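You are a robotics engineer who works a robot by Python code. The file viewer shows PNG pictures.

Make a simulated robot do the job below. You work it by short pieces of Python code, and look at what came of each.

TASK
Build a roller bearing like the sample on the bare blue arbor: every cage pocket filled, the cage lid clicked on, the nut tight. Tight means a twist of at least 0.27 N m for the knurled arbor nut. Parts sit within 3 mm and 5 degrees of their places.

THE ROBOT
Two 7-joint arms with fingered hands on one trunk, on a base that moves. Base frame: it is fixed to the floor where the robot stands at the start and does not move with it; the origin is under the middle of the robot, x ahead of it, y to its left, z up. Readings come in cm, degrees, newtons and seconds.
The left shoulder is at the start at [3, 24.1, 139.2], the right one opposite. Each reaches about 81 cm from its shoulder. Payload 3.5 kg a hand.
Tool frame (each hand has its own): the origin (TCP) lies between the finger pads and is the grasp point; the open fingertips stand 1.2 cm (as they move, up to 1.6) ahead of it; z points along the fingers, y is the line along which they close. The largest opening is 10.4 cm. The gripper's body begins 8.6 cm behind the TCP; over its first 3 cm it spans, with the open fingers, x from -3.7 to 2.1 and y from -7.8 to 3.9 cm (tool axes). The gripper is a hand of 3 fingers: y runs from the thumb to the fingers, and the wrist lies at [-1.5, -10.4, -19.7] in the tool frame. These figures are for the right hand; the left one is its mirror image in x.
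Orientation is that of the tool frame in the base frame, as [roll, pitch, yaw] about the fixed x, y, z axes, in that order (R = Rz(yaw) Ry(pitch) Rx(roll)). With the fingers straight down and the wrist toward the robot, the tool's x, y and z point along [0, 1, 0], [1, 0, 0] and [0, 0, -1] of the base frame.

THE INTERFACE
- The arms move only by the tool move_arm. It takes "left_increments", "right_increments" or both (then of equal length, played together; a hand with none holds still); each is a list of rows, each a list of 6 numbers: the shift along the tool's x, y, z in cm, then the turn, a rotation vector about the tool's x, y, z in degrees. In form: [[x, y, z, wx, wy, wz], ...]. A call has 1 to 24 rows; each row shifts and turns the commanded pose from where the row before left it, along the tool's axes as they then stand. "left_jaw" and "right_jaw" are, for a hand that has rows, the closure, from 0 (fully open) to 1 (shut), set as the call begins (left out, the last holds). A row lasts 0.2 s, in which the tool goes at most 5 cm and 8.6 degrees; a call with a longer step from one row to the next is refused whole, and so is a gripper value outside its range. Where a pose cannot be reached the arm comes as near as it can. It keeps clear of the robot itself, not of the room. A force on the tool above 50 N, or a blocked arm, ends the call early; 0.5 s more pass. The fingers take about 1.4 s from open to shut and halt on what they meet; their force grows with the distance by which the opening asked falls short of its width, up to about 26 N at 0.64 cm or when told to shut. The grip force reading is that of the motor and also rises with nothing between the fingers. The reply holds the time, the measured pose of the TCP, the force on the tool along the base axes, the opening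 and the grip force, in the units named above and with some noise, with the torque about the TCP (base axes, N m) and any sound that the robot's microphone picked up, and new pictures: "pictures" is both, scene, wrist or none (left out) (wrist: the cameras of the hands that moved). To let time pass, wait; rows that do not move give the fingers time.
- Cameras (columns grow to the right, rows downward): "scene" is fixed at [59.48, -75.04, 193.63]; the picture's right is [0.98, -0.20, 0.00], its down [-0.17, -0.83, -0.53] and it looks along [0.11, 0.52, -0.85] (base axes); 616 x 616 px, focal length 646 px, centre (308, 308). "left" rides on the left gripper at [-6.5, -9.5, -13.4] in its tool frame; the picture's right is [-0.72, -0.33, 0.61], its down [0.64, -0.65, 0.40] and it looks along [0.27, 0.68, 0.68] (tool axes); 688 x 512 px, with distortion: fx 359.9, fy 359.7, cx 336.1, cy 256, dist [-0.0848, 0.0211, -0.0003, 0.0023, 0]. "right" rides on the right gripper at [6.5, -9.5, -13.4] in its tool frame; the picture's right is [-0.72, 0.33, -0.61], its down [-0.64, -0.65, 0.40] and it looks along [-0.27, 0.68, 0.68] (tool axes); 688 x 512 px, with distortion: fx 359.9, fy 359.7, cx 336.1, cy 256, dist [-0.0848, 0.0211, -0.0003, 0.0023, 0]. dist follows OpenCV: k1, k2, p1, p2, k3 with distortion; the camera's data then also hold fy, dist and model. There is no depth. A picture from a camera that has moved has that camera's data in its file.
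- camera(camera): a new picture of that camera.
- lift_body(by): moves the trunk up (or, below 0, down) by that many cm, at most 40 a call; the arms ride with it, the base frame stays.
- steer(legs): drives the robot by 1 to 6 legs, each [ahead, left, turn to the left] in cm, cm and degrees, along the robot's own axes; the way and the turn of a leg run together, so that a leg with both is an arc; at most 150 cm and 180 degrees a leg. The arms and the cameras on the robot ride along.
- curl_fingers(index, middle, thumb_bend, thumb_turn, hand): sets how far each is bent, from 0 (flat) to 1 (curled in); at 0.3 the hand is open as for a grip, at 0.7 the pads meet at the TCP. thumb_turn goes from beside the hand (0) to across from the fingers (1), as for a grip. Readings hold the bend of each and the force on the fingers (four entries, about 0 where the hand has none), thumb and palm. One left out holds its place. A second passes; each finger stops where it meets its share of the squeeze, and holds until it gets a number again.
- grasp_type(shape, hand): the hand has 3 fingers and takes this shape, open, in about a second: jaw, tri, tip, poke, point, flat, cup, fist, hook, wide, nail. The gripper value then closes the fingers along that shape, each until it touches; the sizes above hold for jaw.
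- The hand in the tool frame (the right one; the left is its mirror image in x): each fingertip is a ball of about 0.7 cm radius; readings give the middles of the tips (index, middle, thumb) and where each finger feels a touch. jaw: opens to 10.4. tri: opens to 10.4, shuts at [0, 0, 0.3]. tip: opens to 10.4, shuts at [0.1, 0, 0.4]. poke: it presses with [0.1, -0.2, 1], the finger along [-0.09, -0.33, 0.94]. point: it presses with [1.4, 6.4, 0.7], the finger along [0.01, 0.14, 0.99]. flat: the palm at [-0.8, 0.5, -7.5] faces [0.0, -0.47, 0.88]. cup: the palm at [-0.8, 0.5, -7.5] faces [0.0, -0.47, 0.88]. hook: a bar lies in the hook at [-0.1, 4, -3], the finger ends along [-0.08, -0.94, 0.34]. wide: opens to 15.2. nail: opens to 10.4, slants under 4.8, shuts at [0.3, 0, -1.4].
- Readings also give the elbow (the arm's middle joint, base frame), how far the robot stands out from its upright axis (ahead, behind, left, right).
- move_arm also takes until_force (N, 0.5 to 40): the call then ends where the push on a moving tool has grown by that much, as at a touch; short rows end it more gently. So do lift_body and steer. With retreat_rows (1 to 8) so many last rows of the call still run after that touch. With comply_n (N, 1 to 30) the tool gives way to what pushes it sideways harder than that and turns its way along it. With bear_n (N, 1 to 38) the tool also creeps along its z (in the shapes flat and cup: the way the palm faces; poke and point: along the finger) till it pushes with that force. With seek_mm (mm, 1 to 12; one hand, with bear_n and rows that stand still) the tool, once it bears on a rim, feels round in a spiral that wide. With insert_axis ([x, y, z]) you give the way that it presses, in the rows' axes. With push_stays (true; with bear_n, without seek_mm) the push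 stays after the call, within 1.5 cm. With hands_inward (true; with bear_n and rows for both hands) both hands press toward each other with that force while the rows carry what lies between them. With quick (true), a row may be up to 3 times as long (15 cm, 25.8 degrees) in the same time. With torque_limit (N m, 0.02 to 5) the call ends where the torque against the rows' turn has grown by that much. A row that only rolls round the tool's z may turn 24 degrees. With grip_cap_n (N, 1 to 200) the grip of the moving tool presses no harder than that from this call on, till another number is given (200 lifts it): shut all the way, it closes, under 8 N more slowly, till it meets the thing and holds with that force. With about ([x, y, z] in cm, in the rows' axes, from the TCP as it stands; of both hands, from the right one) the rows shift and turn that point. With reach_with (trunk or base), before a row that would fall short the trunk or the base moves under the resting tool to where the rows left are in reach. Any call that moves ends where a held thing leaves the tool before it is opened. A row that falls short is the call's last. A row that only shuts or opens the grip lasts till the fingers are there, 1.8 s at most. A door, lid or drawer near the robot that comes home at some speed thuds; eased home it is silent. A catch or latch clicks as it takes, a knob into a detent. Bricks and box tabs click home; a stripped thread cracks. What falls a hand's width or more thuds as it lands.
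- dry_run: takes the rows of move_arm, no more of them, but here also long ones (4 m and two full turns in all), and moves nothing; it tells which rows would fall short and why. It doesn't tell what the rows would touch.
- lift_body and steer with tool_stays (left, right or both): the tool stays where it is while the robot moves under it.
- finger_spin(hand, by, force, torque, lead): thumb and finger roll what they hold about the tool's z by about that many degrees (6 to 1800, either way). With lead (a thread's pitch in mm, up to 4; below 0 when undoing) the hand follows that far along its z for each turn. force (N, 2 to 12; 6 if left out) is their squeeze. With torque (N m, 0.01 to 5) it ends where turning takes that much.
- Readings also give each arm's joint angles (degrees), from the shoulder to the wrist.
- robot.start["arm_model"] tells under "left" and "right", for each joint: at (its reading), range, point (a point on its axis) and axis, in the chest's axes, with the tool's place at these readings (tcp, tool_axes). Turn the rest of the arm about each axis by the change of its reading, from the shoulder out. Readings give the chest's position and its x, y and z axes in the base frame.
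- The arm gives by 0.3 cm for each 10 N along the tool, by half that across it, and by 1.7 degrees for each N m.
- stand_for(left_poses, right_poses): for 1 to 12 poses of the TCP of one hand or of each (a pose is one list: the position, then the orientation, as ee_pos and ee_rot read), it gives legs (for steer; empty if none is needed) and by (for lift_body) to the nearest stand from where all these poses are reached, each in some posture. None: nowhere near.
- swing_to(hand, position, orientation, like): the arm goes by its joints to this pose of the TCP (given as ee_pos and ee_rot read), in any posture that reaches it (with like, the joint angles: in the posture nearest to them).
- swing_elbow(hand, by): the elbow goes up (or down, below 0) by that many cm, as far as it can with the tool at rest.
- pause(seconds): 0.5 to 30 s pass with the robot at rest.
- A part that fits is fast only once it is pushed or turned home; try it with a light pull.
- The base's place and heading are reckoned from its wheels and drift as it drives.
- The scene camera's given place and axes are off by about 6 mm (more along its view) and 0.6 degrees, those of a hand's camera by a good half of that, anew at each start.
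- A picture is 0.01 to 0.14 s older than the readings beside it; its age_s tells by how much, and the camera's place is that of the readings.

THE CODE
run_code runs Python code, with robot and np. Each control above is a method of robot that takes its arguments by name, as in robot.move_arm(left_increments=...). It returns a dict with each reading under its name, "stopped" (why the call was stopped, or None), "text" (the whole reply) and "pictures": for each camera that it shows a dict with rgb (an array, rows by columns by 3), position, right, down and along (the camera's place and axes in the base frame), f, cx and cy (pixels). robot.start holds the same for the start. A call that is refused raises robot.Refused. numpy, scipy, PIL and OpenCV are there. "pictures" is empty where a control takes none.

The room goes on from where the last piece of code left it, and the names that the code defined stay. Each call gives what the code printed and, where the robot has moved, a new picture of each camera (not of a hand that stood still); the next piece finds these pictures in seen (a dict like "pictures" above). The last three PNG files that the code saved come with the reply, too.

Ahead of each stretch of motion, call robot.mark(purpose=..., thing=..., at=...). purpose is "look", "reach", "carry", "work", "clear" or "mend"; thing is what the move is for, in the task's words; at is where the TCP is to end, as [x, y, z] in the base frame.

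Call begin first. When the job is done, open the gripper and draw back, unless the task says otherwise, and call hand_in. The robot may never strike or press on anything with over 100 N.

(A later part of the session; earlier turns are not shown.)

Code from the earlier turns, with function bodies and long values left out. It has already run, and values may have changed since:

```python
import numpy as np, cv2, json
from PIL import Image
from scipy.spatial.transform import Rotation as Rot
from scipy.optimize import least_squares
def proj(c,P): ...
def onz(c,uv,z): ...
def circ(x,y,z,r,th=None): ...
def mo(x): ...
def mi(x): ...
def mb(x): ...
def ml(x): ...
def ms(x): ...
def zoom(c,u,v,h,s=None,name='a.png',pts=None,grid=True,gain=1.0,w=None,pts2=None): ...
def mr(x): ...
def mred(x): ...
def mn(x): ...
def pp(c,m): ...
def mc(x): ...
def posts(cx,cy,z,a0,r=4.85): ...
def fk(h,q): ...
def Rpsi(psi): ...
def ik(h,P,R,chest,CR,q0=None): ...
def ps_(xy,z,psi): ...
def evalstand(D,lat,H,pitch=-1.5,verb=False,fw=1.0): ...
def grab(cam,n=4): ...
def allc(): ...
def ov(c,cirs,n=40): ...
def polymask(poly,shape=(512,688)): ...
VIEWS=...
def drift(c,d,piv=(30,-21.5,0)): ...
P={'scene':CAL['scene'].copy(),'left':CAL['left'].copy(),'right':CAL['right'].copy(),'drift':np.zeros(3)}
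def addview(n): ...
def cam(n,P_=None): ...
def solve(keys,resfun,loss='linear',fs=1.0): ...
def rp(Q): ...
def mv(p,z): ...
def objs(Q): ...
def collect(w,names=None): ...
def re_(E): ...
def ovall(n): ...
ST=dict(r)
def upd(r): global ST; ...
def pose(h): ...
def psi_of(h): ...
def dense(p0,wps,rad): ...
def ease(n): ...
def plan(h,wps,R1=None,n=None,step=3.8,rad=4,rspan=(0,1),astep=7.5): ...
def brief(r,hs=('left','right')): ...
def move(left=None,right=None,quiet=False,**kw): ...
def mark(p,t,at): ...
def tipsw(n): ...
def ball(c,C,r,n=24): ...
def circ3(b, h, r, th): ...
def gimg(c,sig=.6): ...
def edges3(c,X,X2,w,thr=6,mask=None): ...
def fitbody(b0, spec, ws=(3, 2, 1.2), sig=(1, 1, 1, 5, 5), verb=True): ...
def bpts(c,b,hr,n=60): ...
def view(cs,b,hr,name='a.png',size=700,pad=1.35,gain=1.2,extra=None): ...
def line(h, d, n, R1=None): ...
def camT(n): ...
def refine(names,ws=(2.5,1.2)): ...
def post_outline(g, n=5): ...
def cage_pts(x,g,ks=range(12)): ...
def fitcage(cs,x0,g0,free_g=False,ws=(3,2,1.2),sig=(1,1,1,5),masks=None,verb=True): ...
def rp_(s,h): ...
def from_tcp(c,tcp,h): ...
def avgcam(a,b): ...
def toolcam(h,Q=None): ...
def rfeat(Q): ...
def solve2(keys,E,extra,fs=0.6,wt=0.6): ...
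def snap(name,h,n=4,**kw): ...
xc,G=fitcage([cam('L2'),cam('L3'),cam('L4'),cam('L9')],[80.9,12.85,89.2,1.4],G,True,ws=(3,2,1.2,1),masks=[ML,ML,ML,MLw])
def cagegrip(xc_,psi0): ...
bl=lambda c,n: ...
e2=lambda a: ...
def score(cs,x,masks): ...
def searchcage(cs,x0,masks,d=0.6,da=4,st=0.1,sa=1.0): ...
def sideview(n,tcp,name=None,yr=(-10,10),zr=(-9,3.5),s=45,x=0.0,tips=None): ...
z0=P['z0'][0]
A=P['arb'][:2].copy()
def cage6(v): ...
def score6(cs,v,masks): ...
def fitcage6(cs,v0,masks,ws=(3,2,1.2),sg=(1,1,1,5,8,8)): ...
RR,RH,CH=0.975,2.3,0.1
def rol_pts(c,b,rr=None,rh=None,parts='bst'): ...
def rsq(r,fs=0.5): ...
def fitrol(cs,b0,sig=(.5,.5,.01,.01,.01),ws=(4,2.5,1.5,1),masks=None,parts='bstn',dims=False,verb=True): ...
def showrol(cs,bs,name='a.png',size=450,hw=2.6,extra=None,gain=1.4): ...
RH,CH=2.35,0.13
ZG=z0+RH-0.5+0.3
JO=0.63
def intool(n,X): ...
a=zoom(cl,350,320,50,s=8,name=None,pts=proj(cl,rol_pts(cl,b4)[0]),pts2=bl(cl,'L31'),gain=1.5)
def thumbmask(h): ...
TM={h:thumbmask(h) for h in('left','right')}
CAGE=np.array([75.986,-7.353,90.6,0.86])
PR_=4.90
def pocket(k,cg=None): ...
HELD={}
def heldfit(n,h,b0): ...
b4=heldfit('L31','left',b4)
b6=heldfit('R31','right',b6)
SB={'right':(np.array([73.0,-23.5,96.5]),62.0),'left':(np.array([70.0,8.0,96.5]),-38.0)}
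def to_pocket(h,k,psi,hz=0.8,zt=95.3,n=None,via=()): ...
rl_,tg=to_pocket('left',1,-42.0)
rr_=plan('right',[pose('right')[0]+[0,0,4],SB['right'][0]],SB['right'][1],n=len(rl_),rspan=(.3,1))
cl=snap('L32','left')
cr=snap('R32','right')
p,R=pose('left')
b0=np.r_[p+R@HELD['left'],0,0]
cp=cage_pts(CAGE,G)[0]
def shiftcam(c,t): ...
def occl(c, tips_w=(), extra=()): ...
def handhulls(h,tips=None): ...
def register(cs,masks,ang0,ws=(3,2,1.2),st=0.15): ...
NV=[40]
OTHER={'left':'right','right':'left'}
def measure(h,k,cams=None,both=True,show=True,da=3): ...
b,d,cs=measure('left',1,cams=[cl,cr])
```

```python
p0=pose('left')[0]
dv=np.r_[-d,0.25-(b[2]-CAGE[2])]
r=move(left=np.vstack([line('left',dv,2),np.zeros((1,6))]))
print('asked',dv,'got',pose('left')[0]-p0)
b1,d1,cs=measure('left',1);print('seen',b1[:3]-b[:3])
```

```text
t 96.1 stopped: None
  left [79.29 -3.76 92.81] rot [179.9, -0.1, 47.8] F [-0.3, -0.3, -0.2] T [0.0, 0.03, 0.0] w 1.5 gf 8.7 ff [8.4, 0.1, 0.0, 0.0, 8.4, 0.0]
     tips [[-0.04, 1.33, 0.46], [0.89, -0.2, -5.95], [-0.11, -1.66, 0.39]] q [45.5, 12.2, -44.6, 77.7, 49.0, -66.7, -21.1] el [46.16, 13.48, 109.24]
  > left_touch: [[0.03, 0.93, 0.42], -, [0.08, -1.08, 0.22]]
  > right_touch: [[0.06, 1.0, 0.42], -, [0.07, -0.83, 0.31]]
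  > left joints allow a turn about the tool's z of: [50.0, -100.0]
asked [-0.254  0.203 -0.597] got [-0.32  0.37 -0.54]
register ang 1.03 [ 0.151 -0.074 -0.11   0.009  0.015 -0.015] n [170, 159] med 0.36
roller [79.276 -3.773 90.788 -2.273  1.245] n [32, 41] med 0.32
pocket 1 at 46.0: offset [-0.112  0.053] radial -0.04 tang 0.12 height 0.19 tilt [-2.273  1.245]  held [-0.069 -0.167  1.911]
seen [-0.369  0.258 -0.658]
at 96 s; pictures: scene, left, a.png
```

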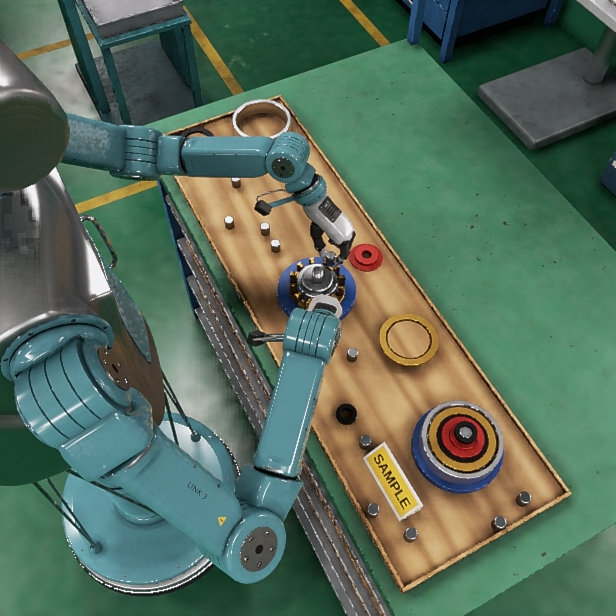

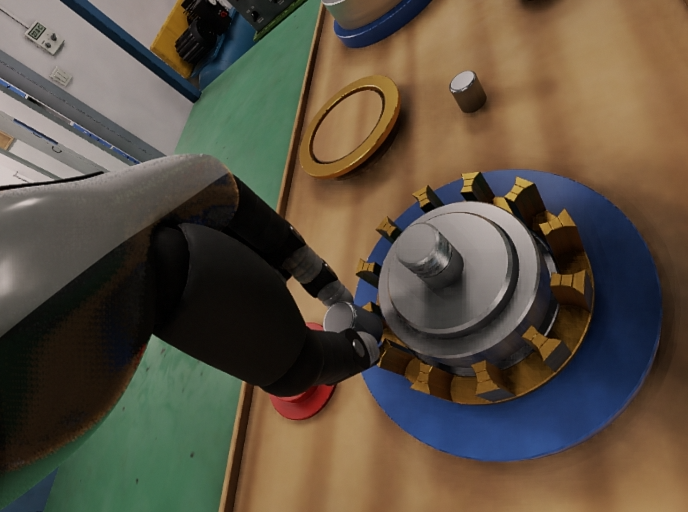

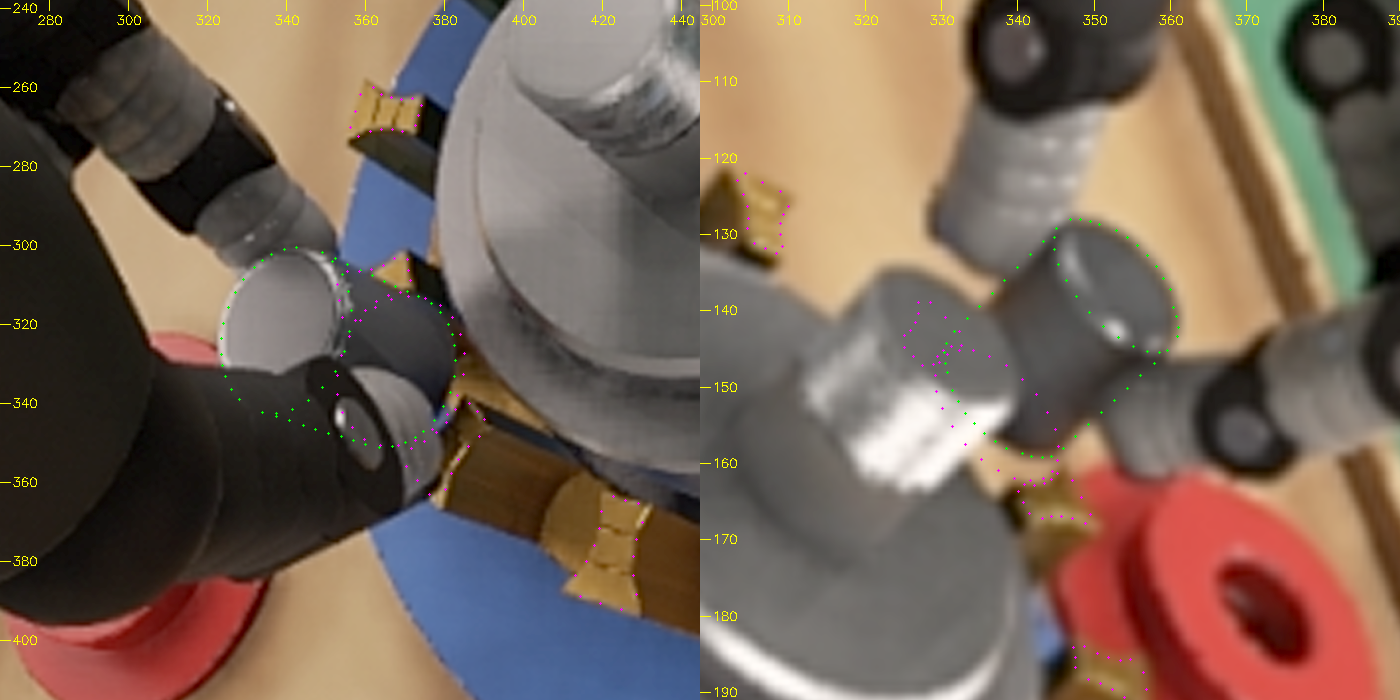

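```python
p0=pose('left')[0]
rows=np.vstack([line('left',[0.08,-0.04,-0.15],1),line('left',[0,0,-0.9],4)])
r=move(left=rows,until_force=3.5)
print('got',pose('left')[0]-p0)
b2,d2,cs=measure('left',1);print('seen',b2[:3]-b1[:3])
```

```text
t 97.5 stopped: None
  left [79.47 -3.95 91.93] rot [179.9, -0.1, 47.8] F [-1.1, 1.1, 0.4] T [0.0, 0.04, -0.03] w 1.5 gf 8.8 ff [8.9, 0.1, 0.0, 0.0, 8.5, 0.1]
     tips [[-0.04, 1.33, 0.46], [0.89, -0.2, -5.95], [-0.11, -1.66, 0.39]] q [45.1, 11.6, -44.9, 76.0, 48.9, -65.3, -22.1] el [46.38, 12.87, 108.83]
  > left_touch: [[-0.03, 0.9, 0.45], -, [0.08, -1.04, 0.3]]
  > right_touch: [[-0.02, 0.99, 0.39], -, [0.14, -1.06, 0.29]]
  > left joints allow a turn about the tool's z of: [50.0, -100.0]
got [ 0.18 -0.19 -0.88]
register ang 1.03 [ 0.106  0.034 -0.185 -0.001  0.009  0.   ] n [161, 150] med 0.38
roller [79.454 -3.748 89.848 -0.388  0.453] n [20, 29] med 0.25
pocket 1 at 46.0: offset [0.066 0.078] radial 0.10 tang 0.01 height -0.75 tilt [-0.388  0.453]  held [ 0.039 -0.207  1.896]
seen [ 0.178  0.024 -0.94 ]
at 98 s; pictures: scene, left, a.png
```

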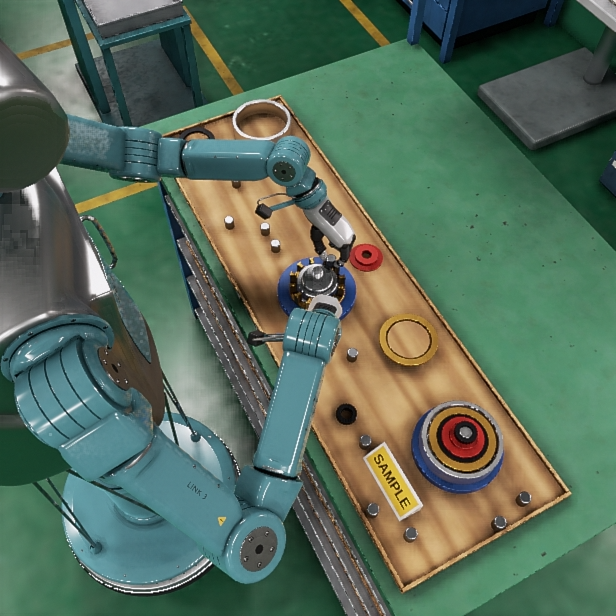

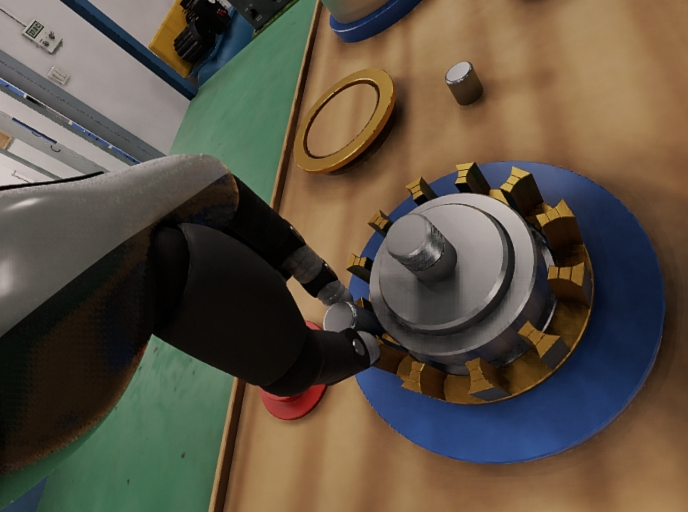

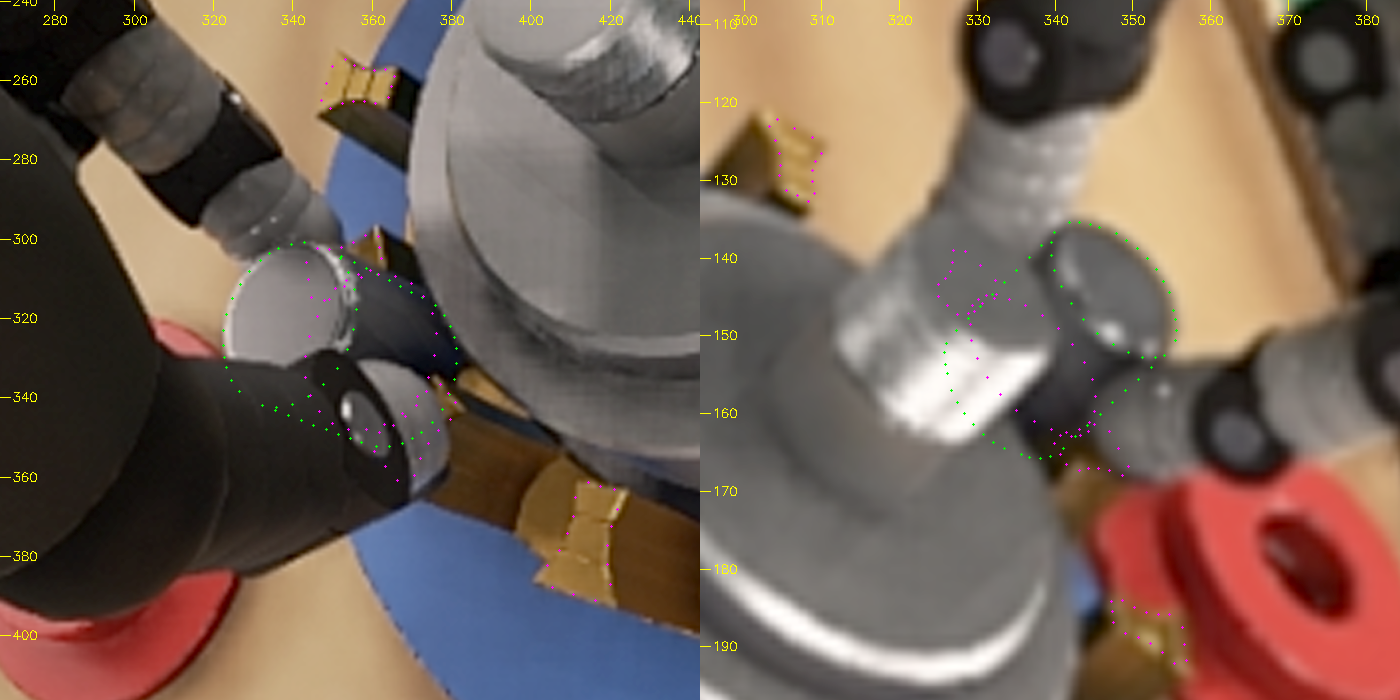

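```python
mark('clear','roller',pose('left')[0]+[0,0,4])
r=move(left=np.zeros((1,6)),left_jaw=0.68)
cl=snap('L44','left',2);cr=snap('R44','right',2)
q,a=pocket(1);bb=np.r_[q,CAGE[2]-2.4,0,0]
showrol([cl,cr],[bb,bb],size=700,hw=5)
```

```text
t 98.9 stopped: None
  left [79.48 -3.96 91.95] rot [179.9, -0.1, 47.8] F [-0.3, -0.1, -0.9] T [0.0, 0.03, 0.0] w 3.17 gf 0.0 ff [0.0, 0.0, 0.1, 0.1, 0.1, 0.1]
     tips [[0.04, 2.43, 0.45], [0.82, -0.32, -4.9], [-0.05, -2.45, 0.21]] q [45.1, 11.6, -44.9, 76.0, 48.9, -65.3, -22.1] el [46.38, 12.87, 108.83]
  > left_mean force: [-0.02, 0.06, -0.09]
  > right_mean force: [0.15, 0.22, -0.25]
  > right_touch: [[0.02, 1.02, 0.45], -, [0.08, -0.95, 0.29]]
  > left joints allow a turn about the tool's z of: [50.0, -100.0]
at 99 s; pictures: scene, left, a.png
```

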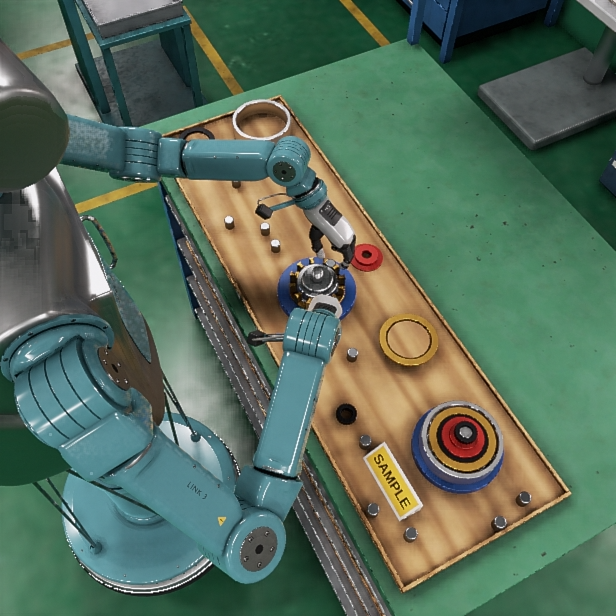

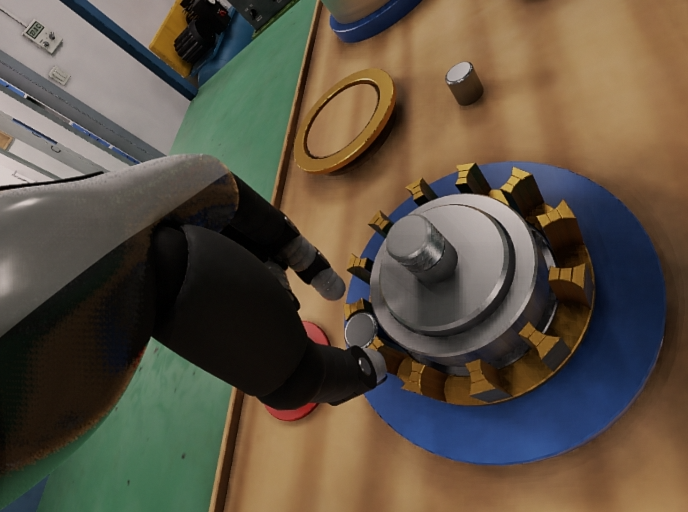

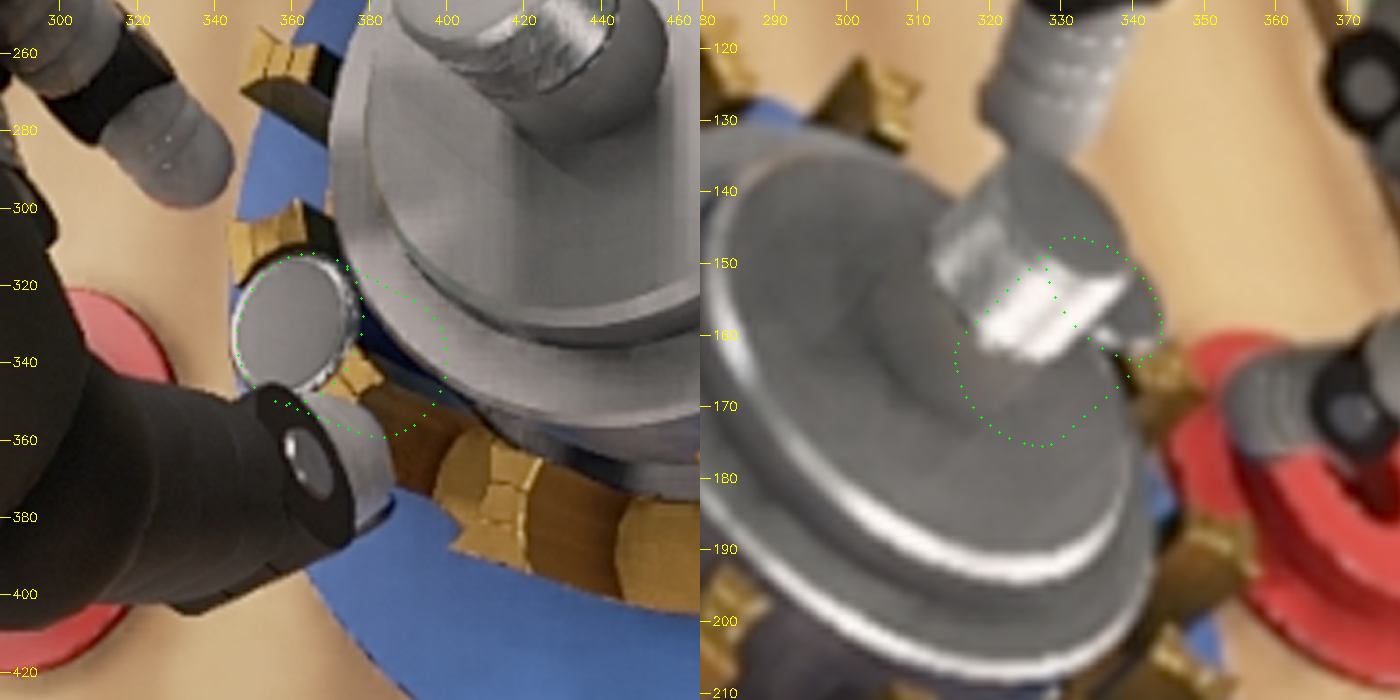

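```python
DONE={1}
def track(h,rows):
    p,R=pose(h);o=[]
    for w in rows:
        p=p+R@w[:3];R=R@Rot.from_rotvec(np.radians(w[3:])).as_matrix();o.append((p,R))
    return o
def hand_pts(h,p,R):
    sx=1 if h=='right' else -1
    L_=np.array([[0,0,0],[0,3.5,-4],[0,-3,-5],[0,1,-9],[-1.5*sx,-5,-14],[-1.5*sx,-10.4,-19.7],[6.5*sx,-9.5,-13.4]]);rad=np.array([2,2,2.2,3.8,4,4.5,2.5])
    return p+L_@R.T,rad
def gap(rl_,rr_):
    n=max(len(rl_),len(rr_));pad=lambda x:np.vstack([x,np.zeros((n-len(x),6))])
    g=[]
    for (p,R),(q,Q) in zip(track('left',pad(rl_)),track('right',pad(rr_))):
        a,ra=hand_pts('left',p,R);b,rb=hand_pts('right',q,Q);g.append((np.linalg.norm(a[:,None]-b[None],axis=2)-ra[:,None]-rb[None]).min())
    return np.round(g,1)
def to_roller(h,xy,psi,zt=96.0,n=None,via=()):
    p,R=pose(h);Rg=Rpsi(psi);tg=np.r_[xy,ZG]
    return plan(h,[np.r_[p[:2],zt]]+list(via)+[np.r_[xy,min(zt,94.5)],tg],Rg,rad=3.5,n=n,step=3.8,rspan=(.12,.8)),tg
def both(h,ra,rb,**kw):
    rows={h:ra,OTHER[h]:rb};g=gap(rows['left'],rows['right']);print('gap',g.min(),'rows',len(ra),len(rb))
    assert g.min()>1.5,g
    return move(left=rows['left'],right=rows['right'],**kw)
ra,tg=to_roller('left',P['r3'],-42.0)
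rb,tp=to_pocket('right',11,68.0,hz=0.8)
rb=np.vstack([np.zeros((max(0,len(ra)-len(rb)),6)),rb])
mark('reach','roller',tg)
r=both('left',ra,rb,left_jaw=JO)
cl=snap('L45','left',3);cr=snap('R45','right',3)
b3=fitrol([cl],np.r_[P['r3'],z0,0,0]);print('in tool',intool('L45',b3[:3]+[0,0,1.85]))
b,d,cs=measure('right',11,cams=[cr,cl])
```

```text
gap 7.7 rows 8 8
t 100.3 stopped: stopped in row 5 (right hand): the held thing left the tool; the commanded pose is now the measured one
  left [75.58 -0.49 95.43] rot [179.9, -0.3, 48.0] F [-0.1, -0.4, -0.8] T [0.0, 0.01, 0.02] w 3.69 gf 0.0 ff [0.0, 0.1, 0.0, 0.1, 0.1, 0.1]
     tips [[-0.04, 2.73, 0.46], [0.83, -0.38, -4.69], [0.01, -2.8, 0.38]] q [42.0, 20.9, -41.6, 92.0, 51.6, -72.2, -17.8] el [43.29, 16.93, 108.69]
  right [ 76.33 -17.54  95.92] rot [-179.4, -0.2, 154.3] F [0.1, -0.4, 0.5] T [0.02, -0.01, -0.03] w 0.28 gf 0.0 ff [0.0, 0.0, 0.0, 0.0, 0.1, 0.1]
     tips [[0.12, 0.98, 0.39], [-0.92, -0.42, -4.72], [-0.06, -0.91, 0.24]] q [31.4, 25.2, -35.3, 109.1, 41.1, -78.2, -2.7] el [58.95, -49.68, 106.46]
  > left joints allow a turn about the tool's z of: [80.0, -120.0]
  > right joints allow a turn about the tool's z of: [90.0, -180.0]
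  > heard: thud
  > stopped in row 5 (right hand): the held thing left the tool; the commanded pose is now the measured one
roller [69.542  5.18  85.797 -0.     0.   ] n [19] med 0.42
in tool [ 0.133 -8.294  7.769]
register ang 1.03 [ 0.189 -0.058  0.043  0.163 -0.184 -0.054] n [169, 183] med 0.34
roller [ 76.213 -17.621  93.777  -0.89   -1.187] n [16, 18] med 0.37
pocket 11 at 346.0: offset [-4.528 -9.084] radial -2.20 tang -9.91 height 3.18 tilt [-0.89  -1.187]  held [ 0.258 -0.13   2.188]
at 100 s; pictures: scene, right, left, a.png
```

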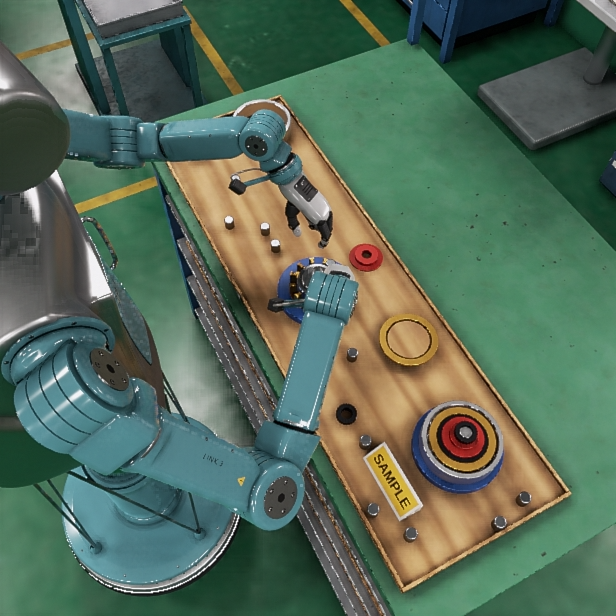

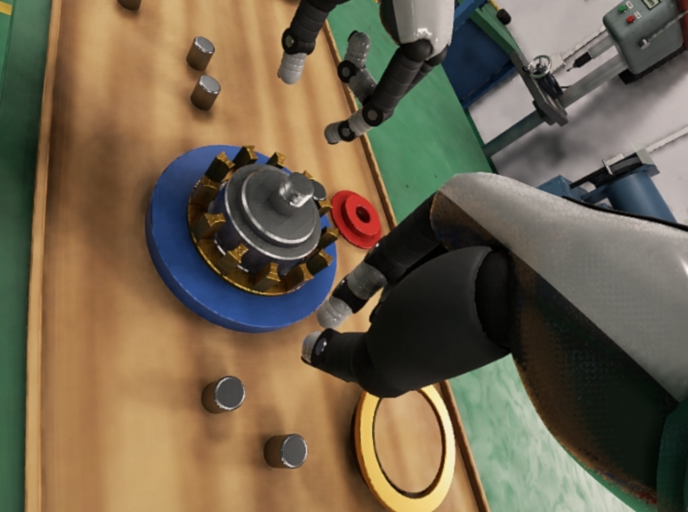

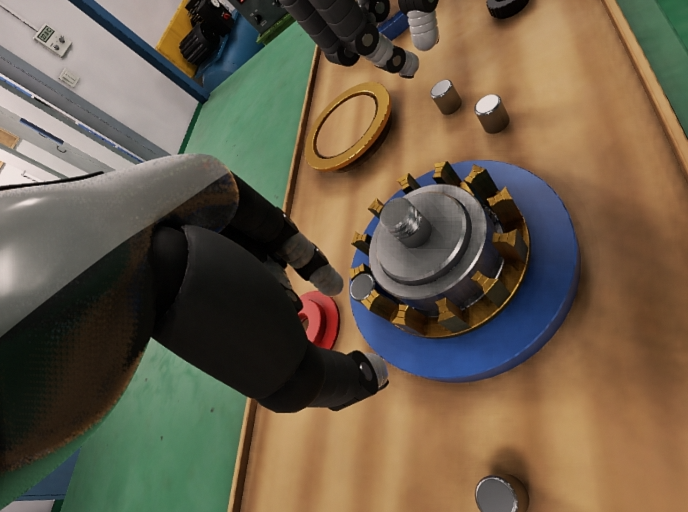

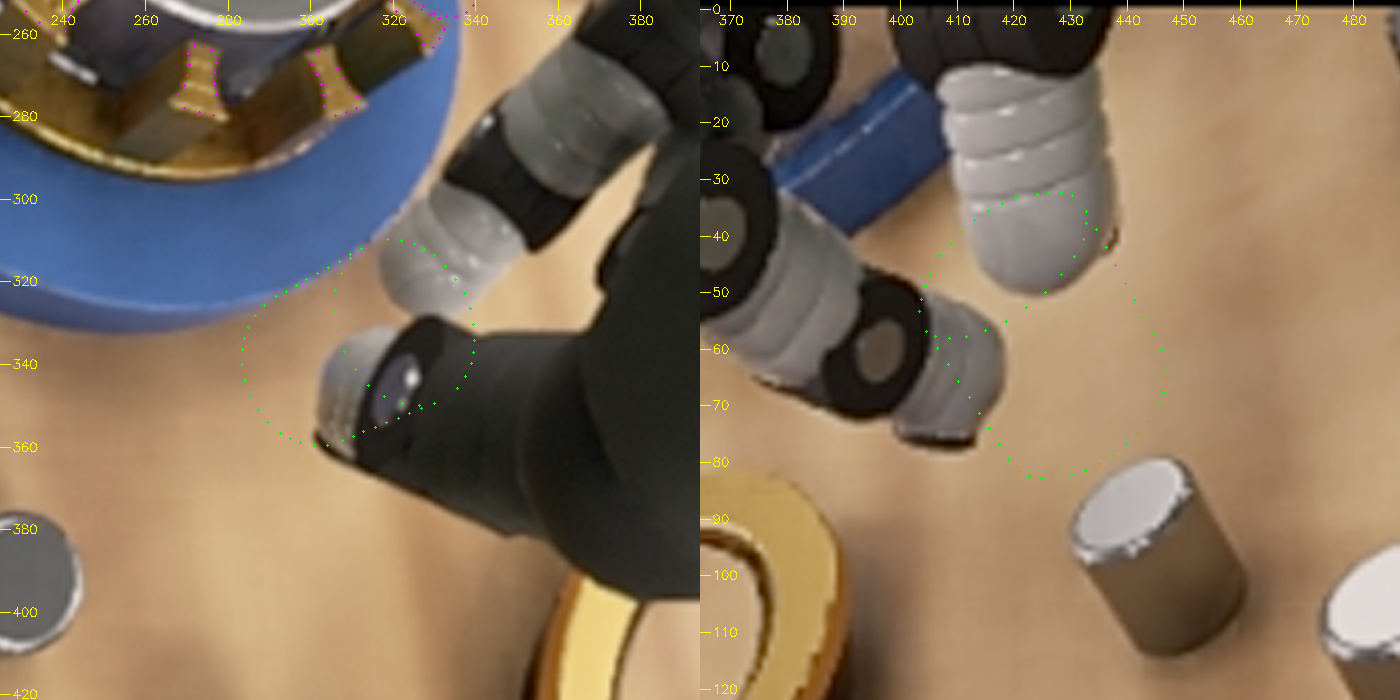

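```python
ns=[n for n in VIEWS if n[0]=='R' and n[1:].isdigit() and 30<=int(n[1:])<=44];print(ns)
Image.fromarray(np.hstack([zoom(VIEWS[n]['c'],318,332,36,s=4,name=None,gain=1.3) for n in ns])).save('a.png')
ns=[n for n in VIEWS if n[0]=='L' and n[1:].isdigit() and 30<=int(n[1:])<=43];print(ns)
Image.fromarray(np.hstack([zoom(VIEWS[n]['c'],352,322,36,s=4,name=None,gain=1.5) for n in ns])).save('b.png')
print(r['text'])
print(np.round(rb,2))
cr=cam('R45');cl=cam('L45')
print(onz(cr,[(229,393),(293,451)],z0+RH))
```

```text
['R30', 'R31', 'R32', 'R42', 'R43', 'R44']
['L30', 'L31', 'L32', 'L42', 'L43']
time_s: 100.3
left_ee_pos: [75.58, -0.49, 95.43]
left_ee_rot: [179.9, -0.3, 48.0]
left_ft_force: [-0.1, -0.4, -0.8]
left_ft_torque: [0.0, 0.01, 0.02]
left_gripper_width: 3.69
left_gripper_force: 0.0
left_shape: tip
left_bend: [0.54, 0.93, 0.56, 1.0]
left_finger forces: [0.0, 0.1, 0.0, 0.1, 0.1, 0.1]
left_fingertips: [[-0.04, 2.73, 0.46], [0.83, -0.38, -4.69], [0.01, -2.8, 0.38]]
left_joint angles: [42.0, 20.9, -41.6, 92.0, 51.6, -72.2, -17.8]
left_elbow: [43.29, 16.93, 108.69]
right_ee_pos: [76.33, -17.54, 95.92]
right_ee_rot: [-179.4, -0.2, 154.3]
right_ft_force: [0.1, -0.4, 0.5]
right_ft_torque: [0.02, -0.01, -0.03]
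right_gripper_width: 0.28
right_gripper_force: 0.0
right_shape: tip
right_bend: [0.67, 0.93, 0.69, 1.0]
right_finger forces: [0.0, 0.0, 0.0, 0.0, 0.1, 0.1]
right_fingertips: [[0.12, 0.98, 0.39], [-0.92, -0.42, -4.72], [-0.06, -0.91, 0.24]]
right_joint angles: [31.4, 25.2, -35.3, 109.1, 41.1, -78.2, -2.7]
right_elbow: [58.95, -49.68, 106.46]
left joints allow a turn about the tool's z of: [80.0, -120.0]
right joints allow a turn about the tool's z of: [90.0, -180.0]
trunk travel left (down, up): [-39.6, 35.8]
robot x, y, heading: [30.13, -21.59, 17.0]
stands out: [53.6, 24.0, 40.4, 42.6]
chest position: [32.3, -20.96, 130.14]
chest axes: [[0.9532, 0.2955, -0.0634], [-0.2961, 0.9552, 0.0009], [0.0608, 0.0179, 0.998]]
heard: thud
stopped in row 5 (right hand): the held thing left the tool; the commanded pose is now the measured one
[[-0.    0.88  0.06  0.    0.    0.  ]
 [-0.01  2.14  0.15 -0.03 -0.02 -0.55]
 [-0.04  3.14  0.22 -0.09 -0.05 -1.45]
 [-0.12  3.14  0.23 -0.09 -0.05 -1.45]
 [-0.2   3.13  0.23 -0.09 -0.05 -1.45]
 [-0.28  3.12  0.32 -0.09 -0.05 -1.4 ]
 [-0.16  1.4   1.06  0.    0.    0.  ]
 [-0.   -0.    0.69  0.    0.    0.  ]]
[[ 74.786 -19.586  88.147]
 [ 79.294 -22.646  88.147]]
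at 100 s; pictures: a.png, b.png
```

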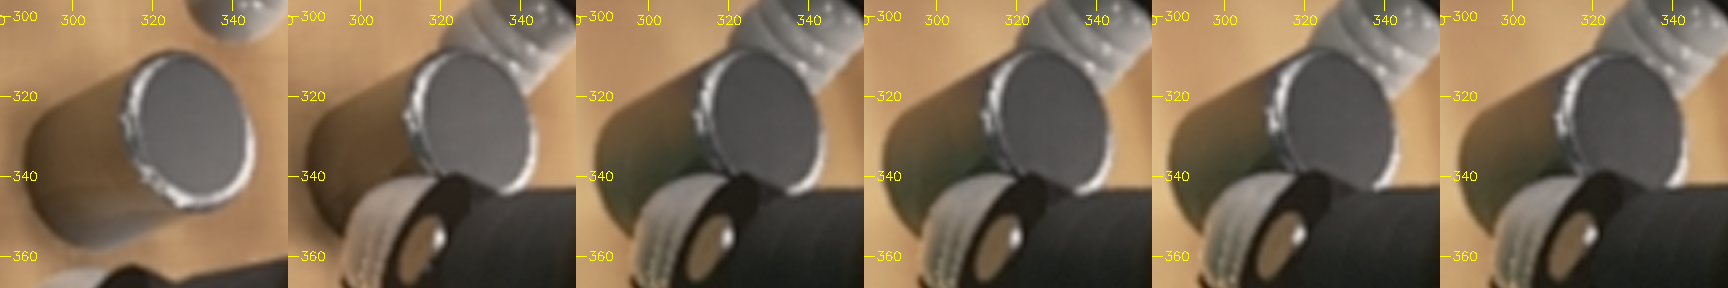

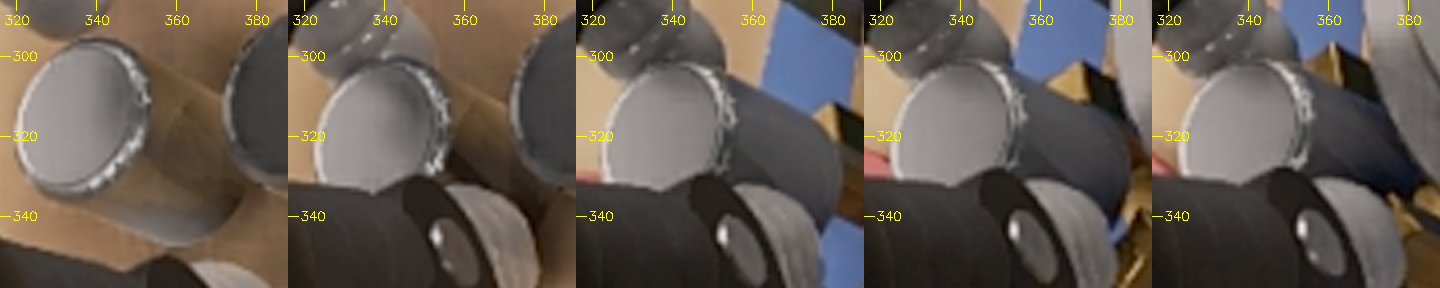

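```python
bd=fitrol([cr],np.r_[74.79,-19.59,z0,0,0])
tl=np.r_[P['r3'],ZG-0.1];tr=np.r_[bd[:2],ZG-0.1]
ZG-=0.1
rl_=plan('left',[np.r_[tl[:2],93.5],tl],-42.0,rad=3,n=9);rr_=plan('right',[np.r_[tr[:2],94],tr],62.0,n=9,rad=1.5)
mark('mend','roller',tr)
r=both('left',rl_,rr_,right_jaw=JO)
cl=snap('L46','left',3);cr=snap('R46','right',3)
b3=fitrol([cl],np.r_[P['r3'],z0,0,0]);bd=fitrol([cr],bd)
print('in tool',intool('L46',b3[:3]+[0,0,1.85]),intool('R46',bd[:3]+[0,0,1.85]))
```

```text
roller [ 74.808 -19.569  85.797  -0.      0.   ] n [37] med 0.29
gap 8.1 rows 9 9
t 102.5 stopped: None
  left [69.83  4.91 87.81] rot [179.8, -0.2, 47.8] F [-0.4, -0.6, -0.8] T [0.02, 0.0, 0.02] w 3.69 gf 0.1 ff [0.0, 0.0, 0.0, 0.0, 0.0, 0.0]
     tips [[-0.04, 2.73, 0.46], [0.83, -0.38, -4.69], [0.01, -2.8, 0.38]] q [29.3, 31.0, -39.1, 94.7, 55.3, -62.2, -26.8] el [35.7, 20.36, 106.91]
  right [ 74.84 -19.59  88.02] rot [179.9, 0.0, 152.0] F [-0.1, -0.5, -0.1] T [0.01, 0.0, -0.02] w 3.66 gf 0.1 ff [0.1, 0.0, 0.0, 0.1, 0.1, 0.0]
     tips [[0.1, 2.62, 0.43], [-0.86, -0.23, -4.7], [0.03, -2.79, 0.25]] q [20.8, 27.4, -36.3, 105.3, 35.9, -64.7, -5.2] el [54.83, -52.04, 104.4]
  > left joints allow a turn about the tool's z of: [150.0, -110.0]
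  > right joints allow a turn about the tool's z of: [80.0, -180.0]
roller [69.597  4.948 85.797  0.     0.   ] n [45] med 0.3
roller [ 75.029 -19.66   85.797  -0.      0.   ] n [45] med 0.51
in tool [-0.129 -0.199  0.161] [-0.2    0.026  0.373]
at 102 s; pictures: scene, right, left
```

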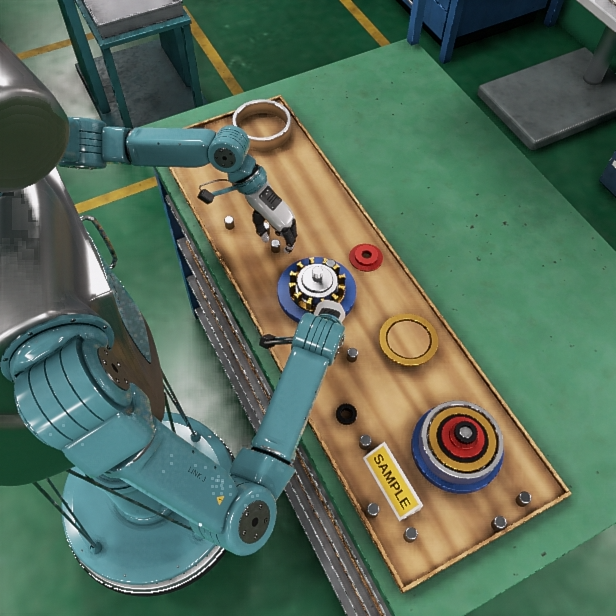

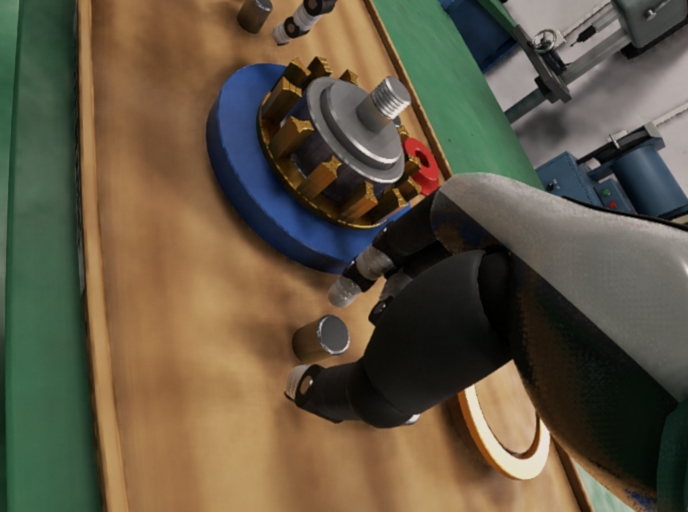

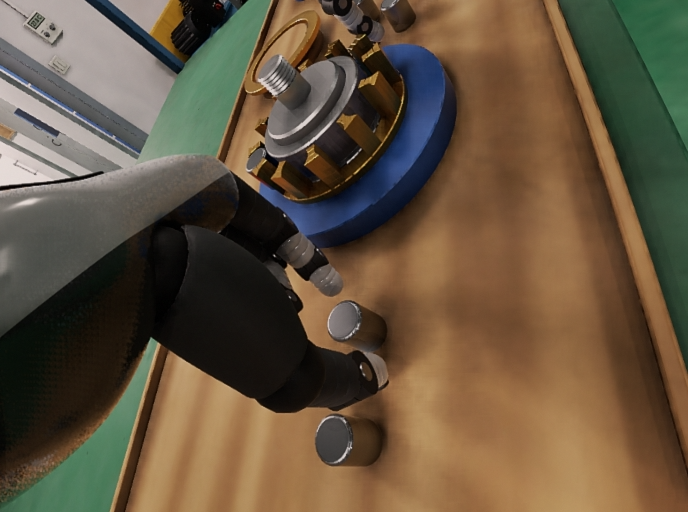

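```python
r=move(right=np.array([[-0.22,0,0.15,0,0,0]]),left=np.array([[-0.1,-0.05,0,0,0,0]]),quiet=True)
r=move(left=np.zeros((1,6)),right=np.zeros((1,6)),left_jaw=1.0,right_jaw=1.0,grip_cap_n=11)
cl=snap('L47','left',3);cr=snap('R47','right',3)
b3=heldfit('L47','left',b3);bd=heldfit('R47','right',bd)
```

```text
t 104.8 stopped: None
  left [69.74  4.82 87.93] rot [179.9, -0.1, 47.9] F [0.5, -0.8, -1.0] T [-0.03, -0.03, 0.01] w 1.39 gf 10.8 ff [10.7, 0.0, 0.0, 0.1, 10.9, 0.1]
     tips [[-0.05, 1.14, 0.43], [0.84, -0.29, -5.27], [-0.01, -1.72, 0.26]] q [29.1, 31.0, -39.1, 94.9, 55.2, -62.1, -26.7] el [35.98, 20.24, 106.87]
  right [ 74.86 -19.47  87.78] rot [179.9, 0.0, 152.0] F [0.7, 0.0, 0.1] T [0.03, 0.03, 0.03] w 1.43 gf 11.4 ff [10.4, 0.1, 0.1, 0.0, 10.3, 0.0]
     tips [[0.1, 1.18, 0.34], [-0.9, -0.33, -5.26], [-0.03, -1.75, 0.31]] q [20.8, 27.4, -36.3, 104.7, 36.1, -64.3, -5.6] el [54.83, -52.04, 104.4]
  > left_mean force: [-0.07, -0.07, 0.17]
  > left_touch: [[-0.1, 0.82, 0.4], -, [0.01, -1.24, 0.26]]
  > right_mean force: [-0.05, 0.16, 0.17]
  > right_touch: [[-0.03, 0.69, 0.44], -, [-0.06, -1.17, 0.33]]
  > left joints allow a turn about the tool's z of: [150.0, -110.0]
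  > right joints allow a turn about the tool's z of: [80.0, -180.0]
roller [69.633  4.878 85.798  0.     0.   ] n [15] med 0.28
held left [-0.032 -0.122  2.132]
roller [ 74.963 -19.607  85.796  -0.      0.   ] n [13] med 0.25
held right [-0.155 -0.076  1.983]
at 105 s; pictures: scene, right, left
```

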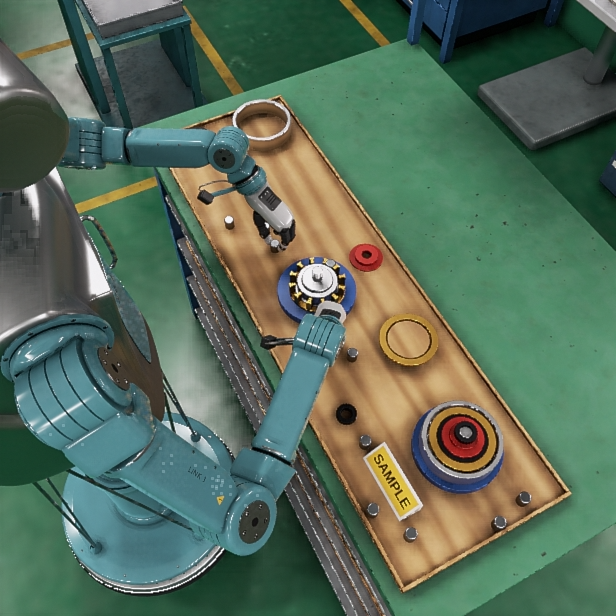

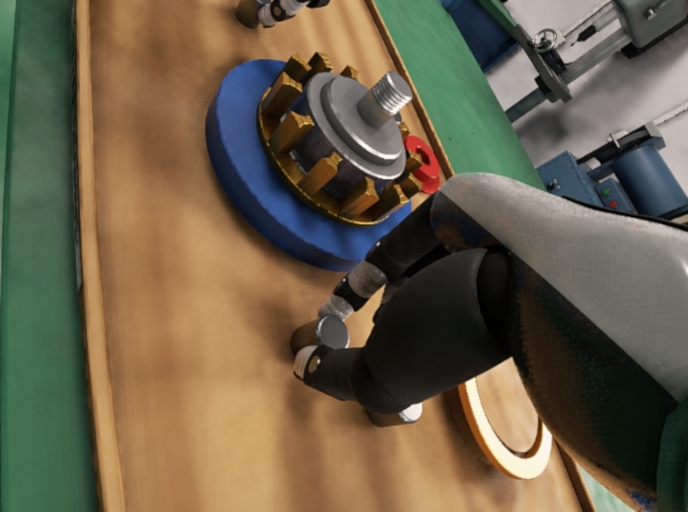

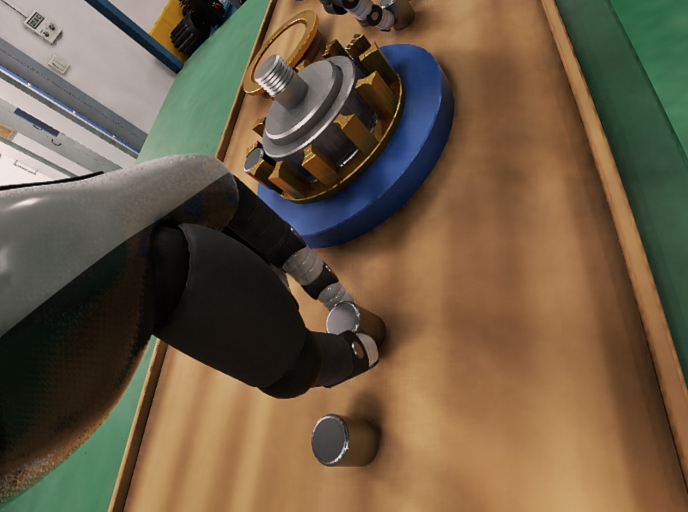

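```python
SB={'right':(np.array([73.0,-24.0,96.0]),62.0),'left':(np.array([70.0,8.0,95.5]),-42.0)}
def to_sb(h,n=None,pos=None,psi=None,via=(),lift=5):
    p,R=pose(h);tg=SB[h][0] if pos is None else np.array(pos,float)
    return plan(h,[p+[0,0,lift]]+list(via)+[tg],SB[h][1] if psi is None else psi,n=n,rspan=(.2,1),step=3.6)
ra,tp=to_pocket('right',11,68.0,hz=0.7,zt=94.8)
rb=to_sb('left',n=len(ra))
mark('carry','roller',tp-[0,0,1.5])
r=both('right',ra,rb)
b,d,cs=measure('right',11)
```

```text
gap 10.0 rows 9 9
t 107.1 stopped: None
  left [69.97  8.1  95.44] rot [179.9, -0.1, 47.9] F [0.1, -0.6, -0.5] T [-0.03, -0.01, 0.0] w 1.33 gf 11.2 ff [10.7, 0.0, 0.0, 0.0, 10.8, 0.0]
     tips [[-0.05, 1.14, 0.43], [0.81, -0.16, -5.93], [-0.01, -1.72, 0.26]] q [34.6, 36.2, -34.7, 101.4, 61.9, -71.2, -23.8] el [36.58, 22.89, 109.81]
  right [80.93 -8.42 93.33] rot [-179.8, 0.2, 157.8] F [0.5, -0.7, -0.5] T [-0.01, -0.02, -0.04] w 1.37 gf 10.9 ff [10.5, 0.1, 0.1, 0.1, 10.5, 0.0]
     tips [[0.1, 1.18, 0.34], [-0.72, -0.23, -5.91], [0.06, -1.73, 0.3]] q [42.4, 11.1, -41.4, 82.4, 39.8, -69.2, -11.1] el [62.15, -40.75, 108.09]
  > left_touch: [[-0.02, 0.8, 0.42], -, [0.01, -1.22, 0.31]]
  > right_touch: [[0.18, 0.65, 0.41], -, [0.06, -1.19, 0.34]]
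  > left joints allow a turn about the tool's z of: [160.0, -120.0]
  > right joints allow a turn about the tool's z of: [90.0, -60.0]
register ang 0.83 [ 0.038  0.025 -0.082  0.151 -0.018  0.019] n [183, 163] med 0.32
roller [81.175 -8.463 91.131  2.586 -2.343] n [15, 23] med 0.38
pocket 11 at 345.8: offset [0.438 0.089] radial 0.40 tang 0.19 height 0.53 tilt [ 2.586 -2.343]  held [-0.21   0.022  2.118]
at 107 s; pictures: scene, right, left, a.png
```

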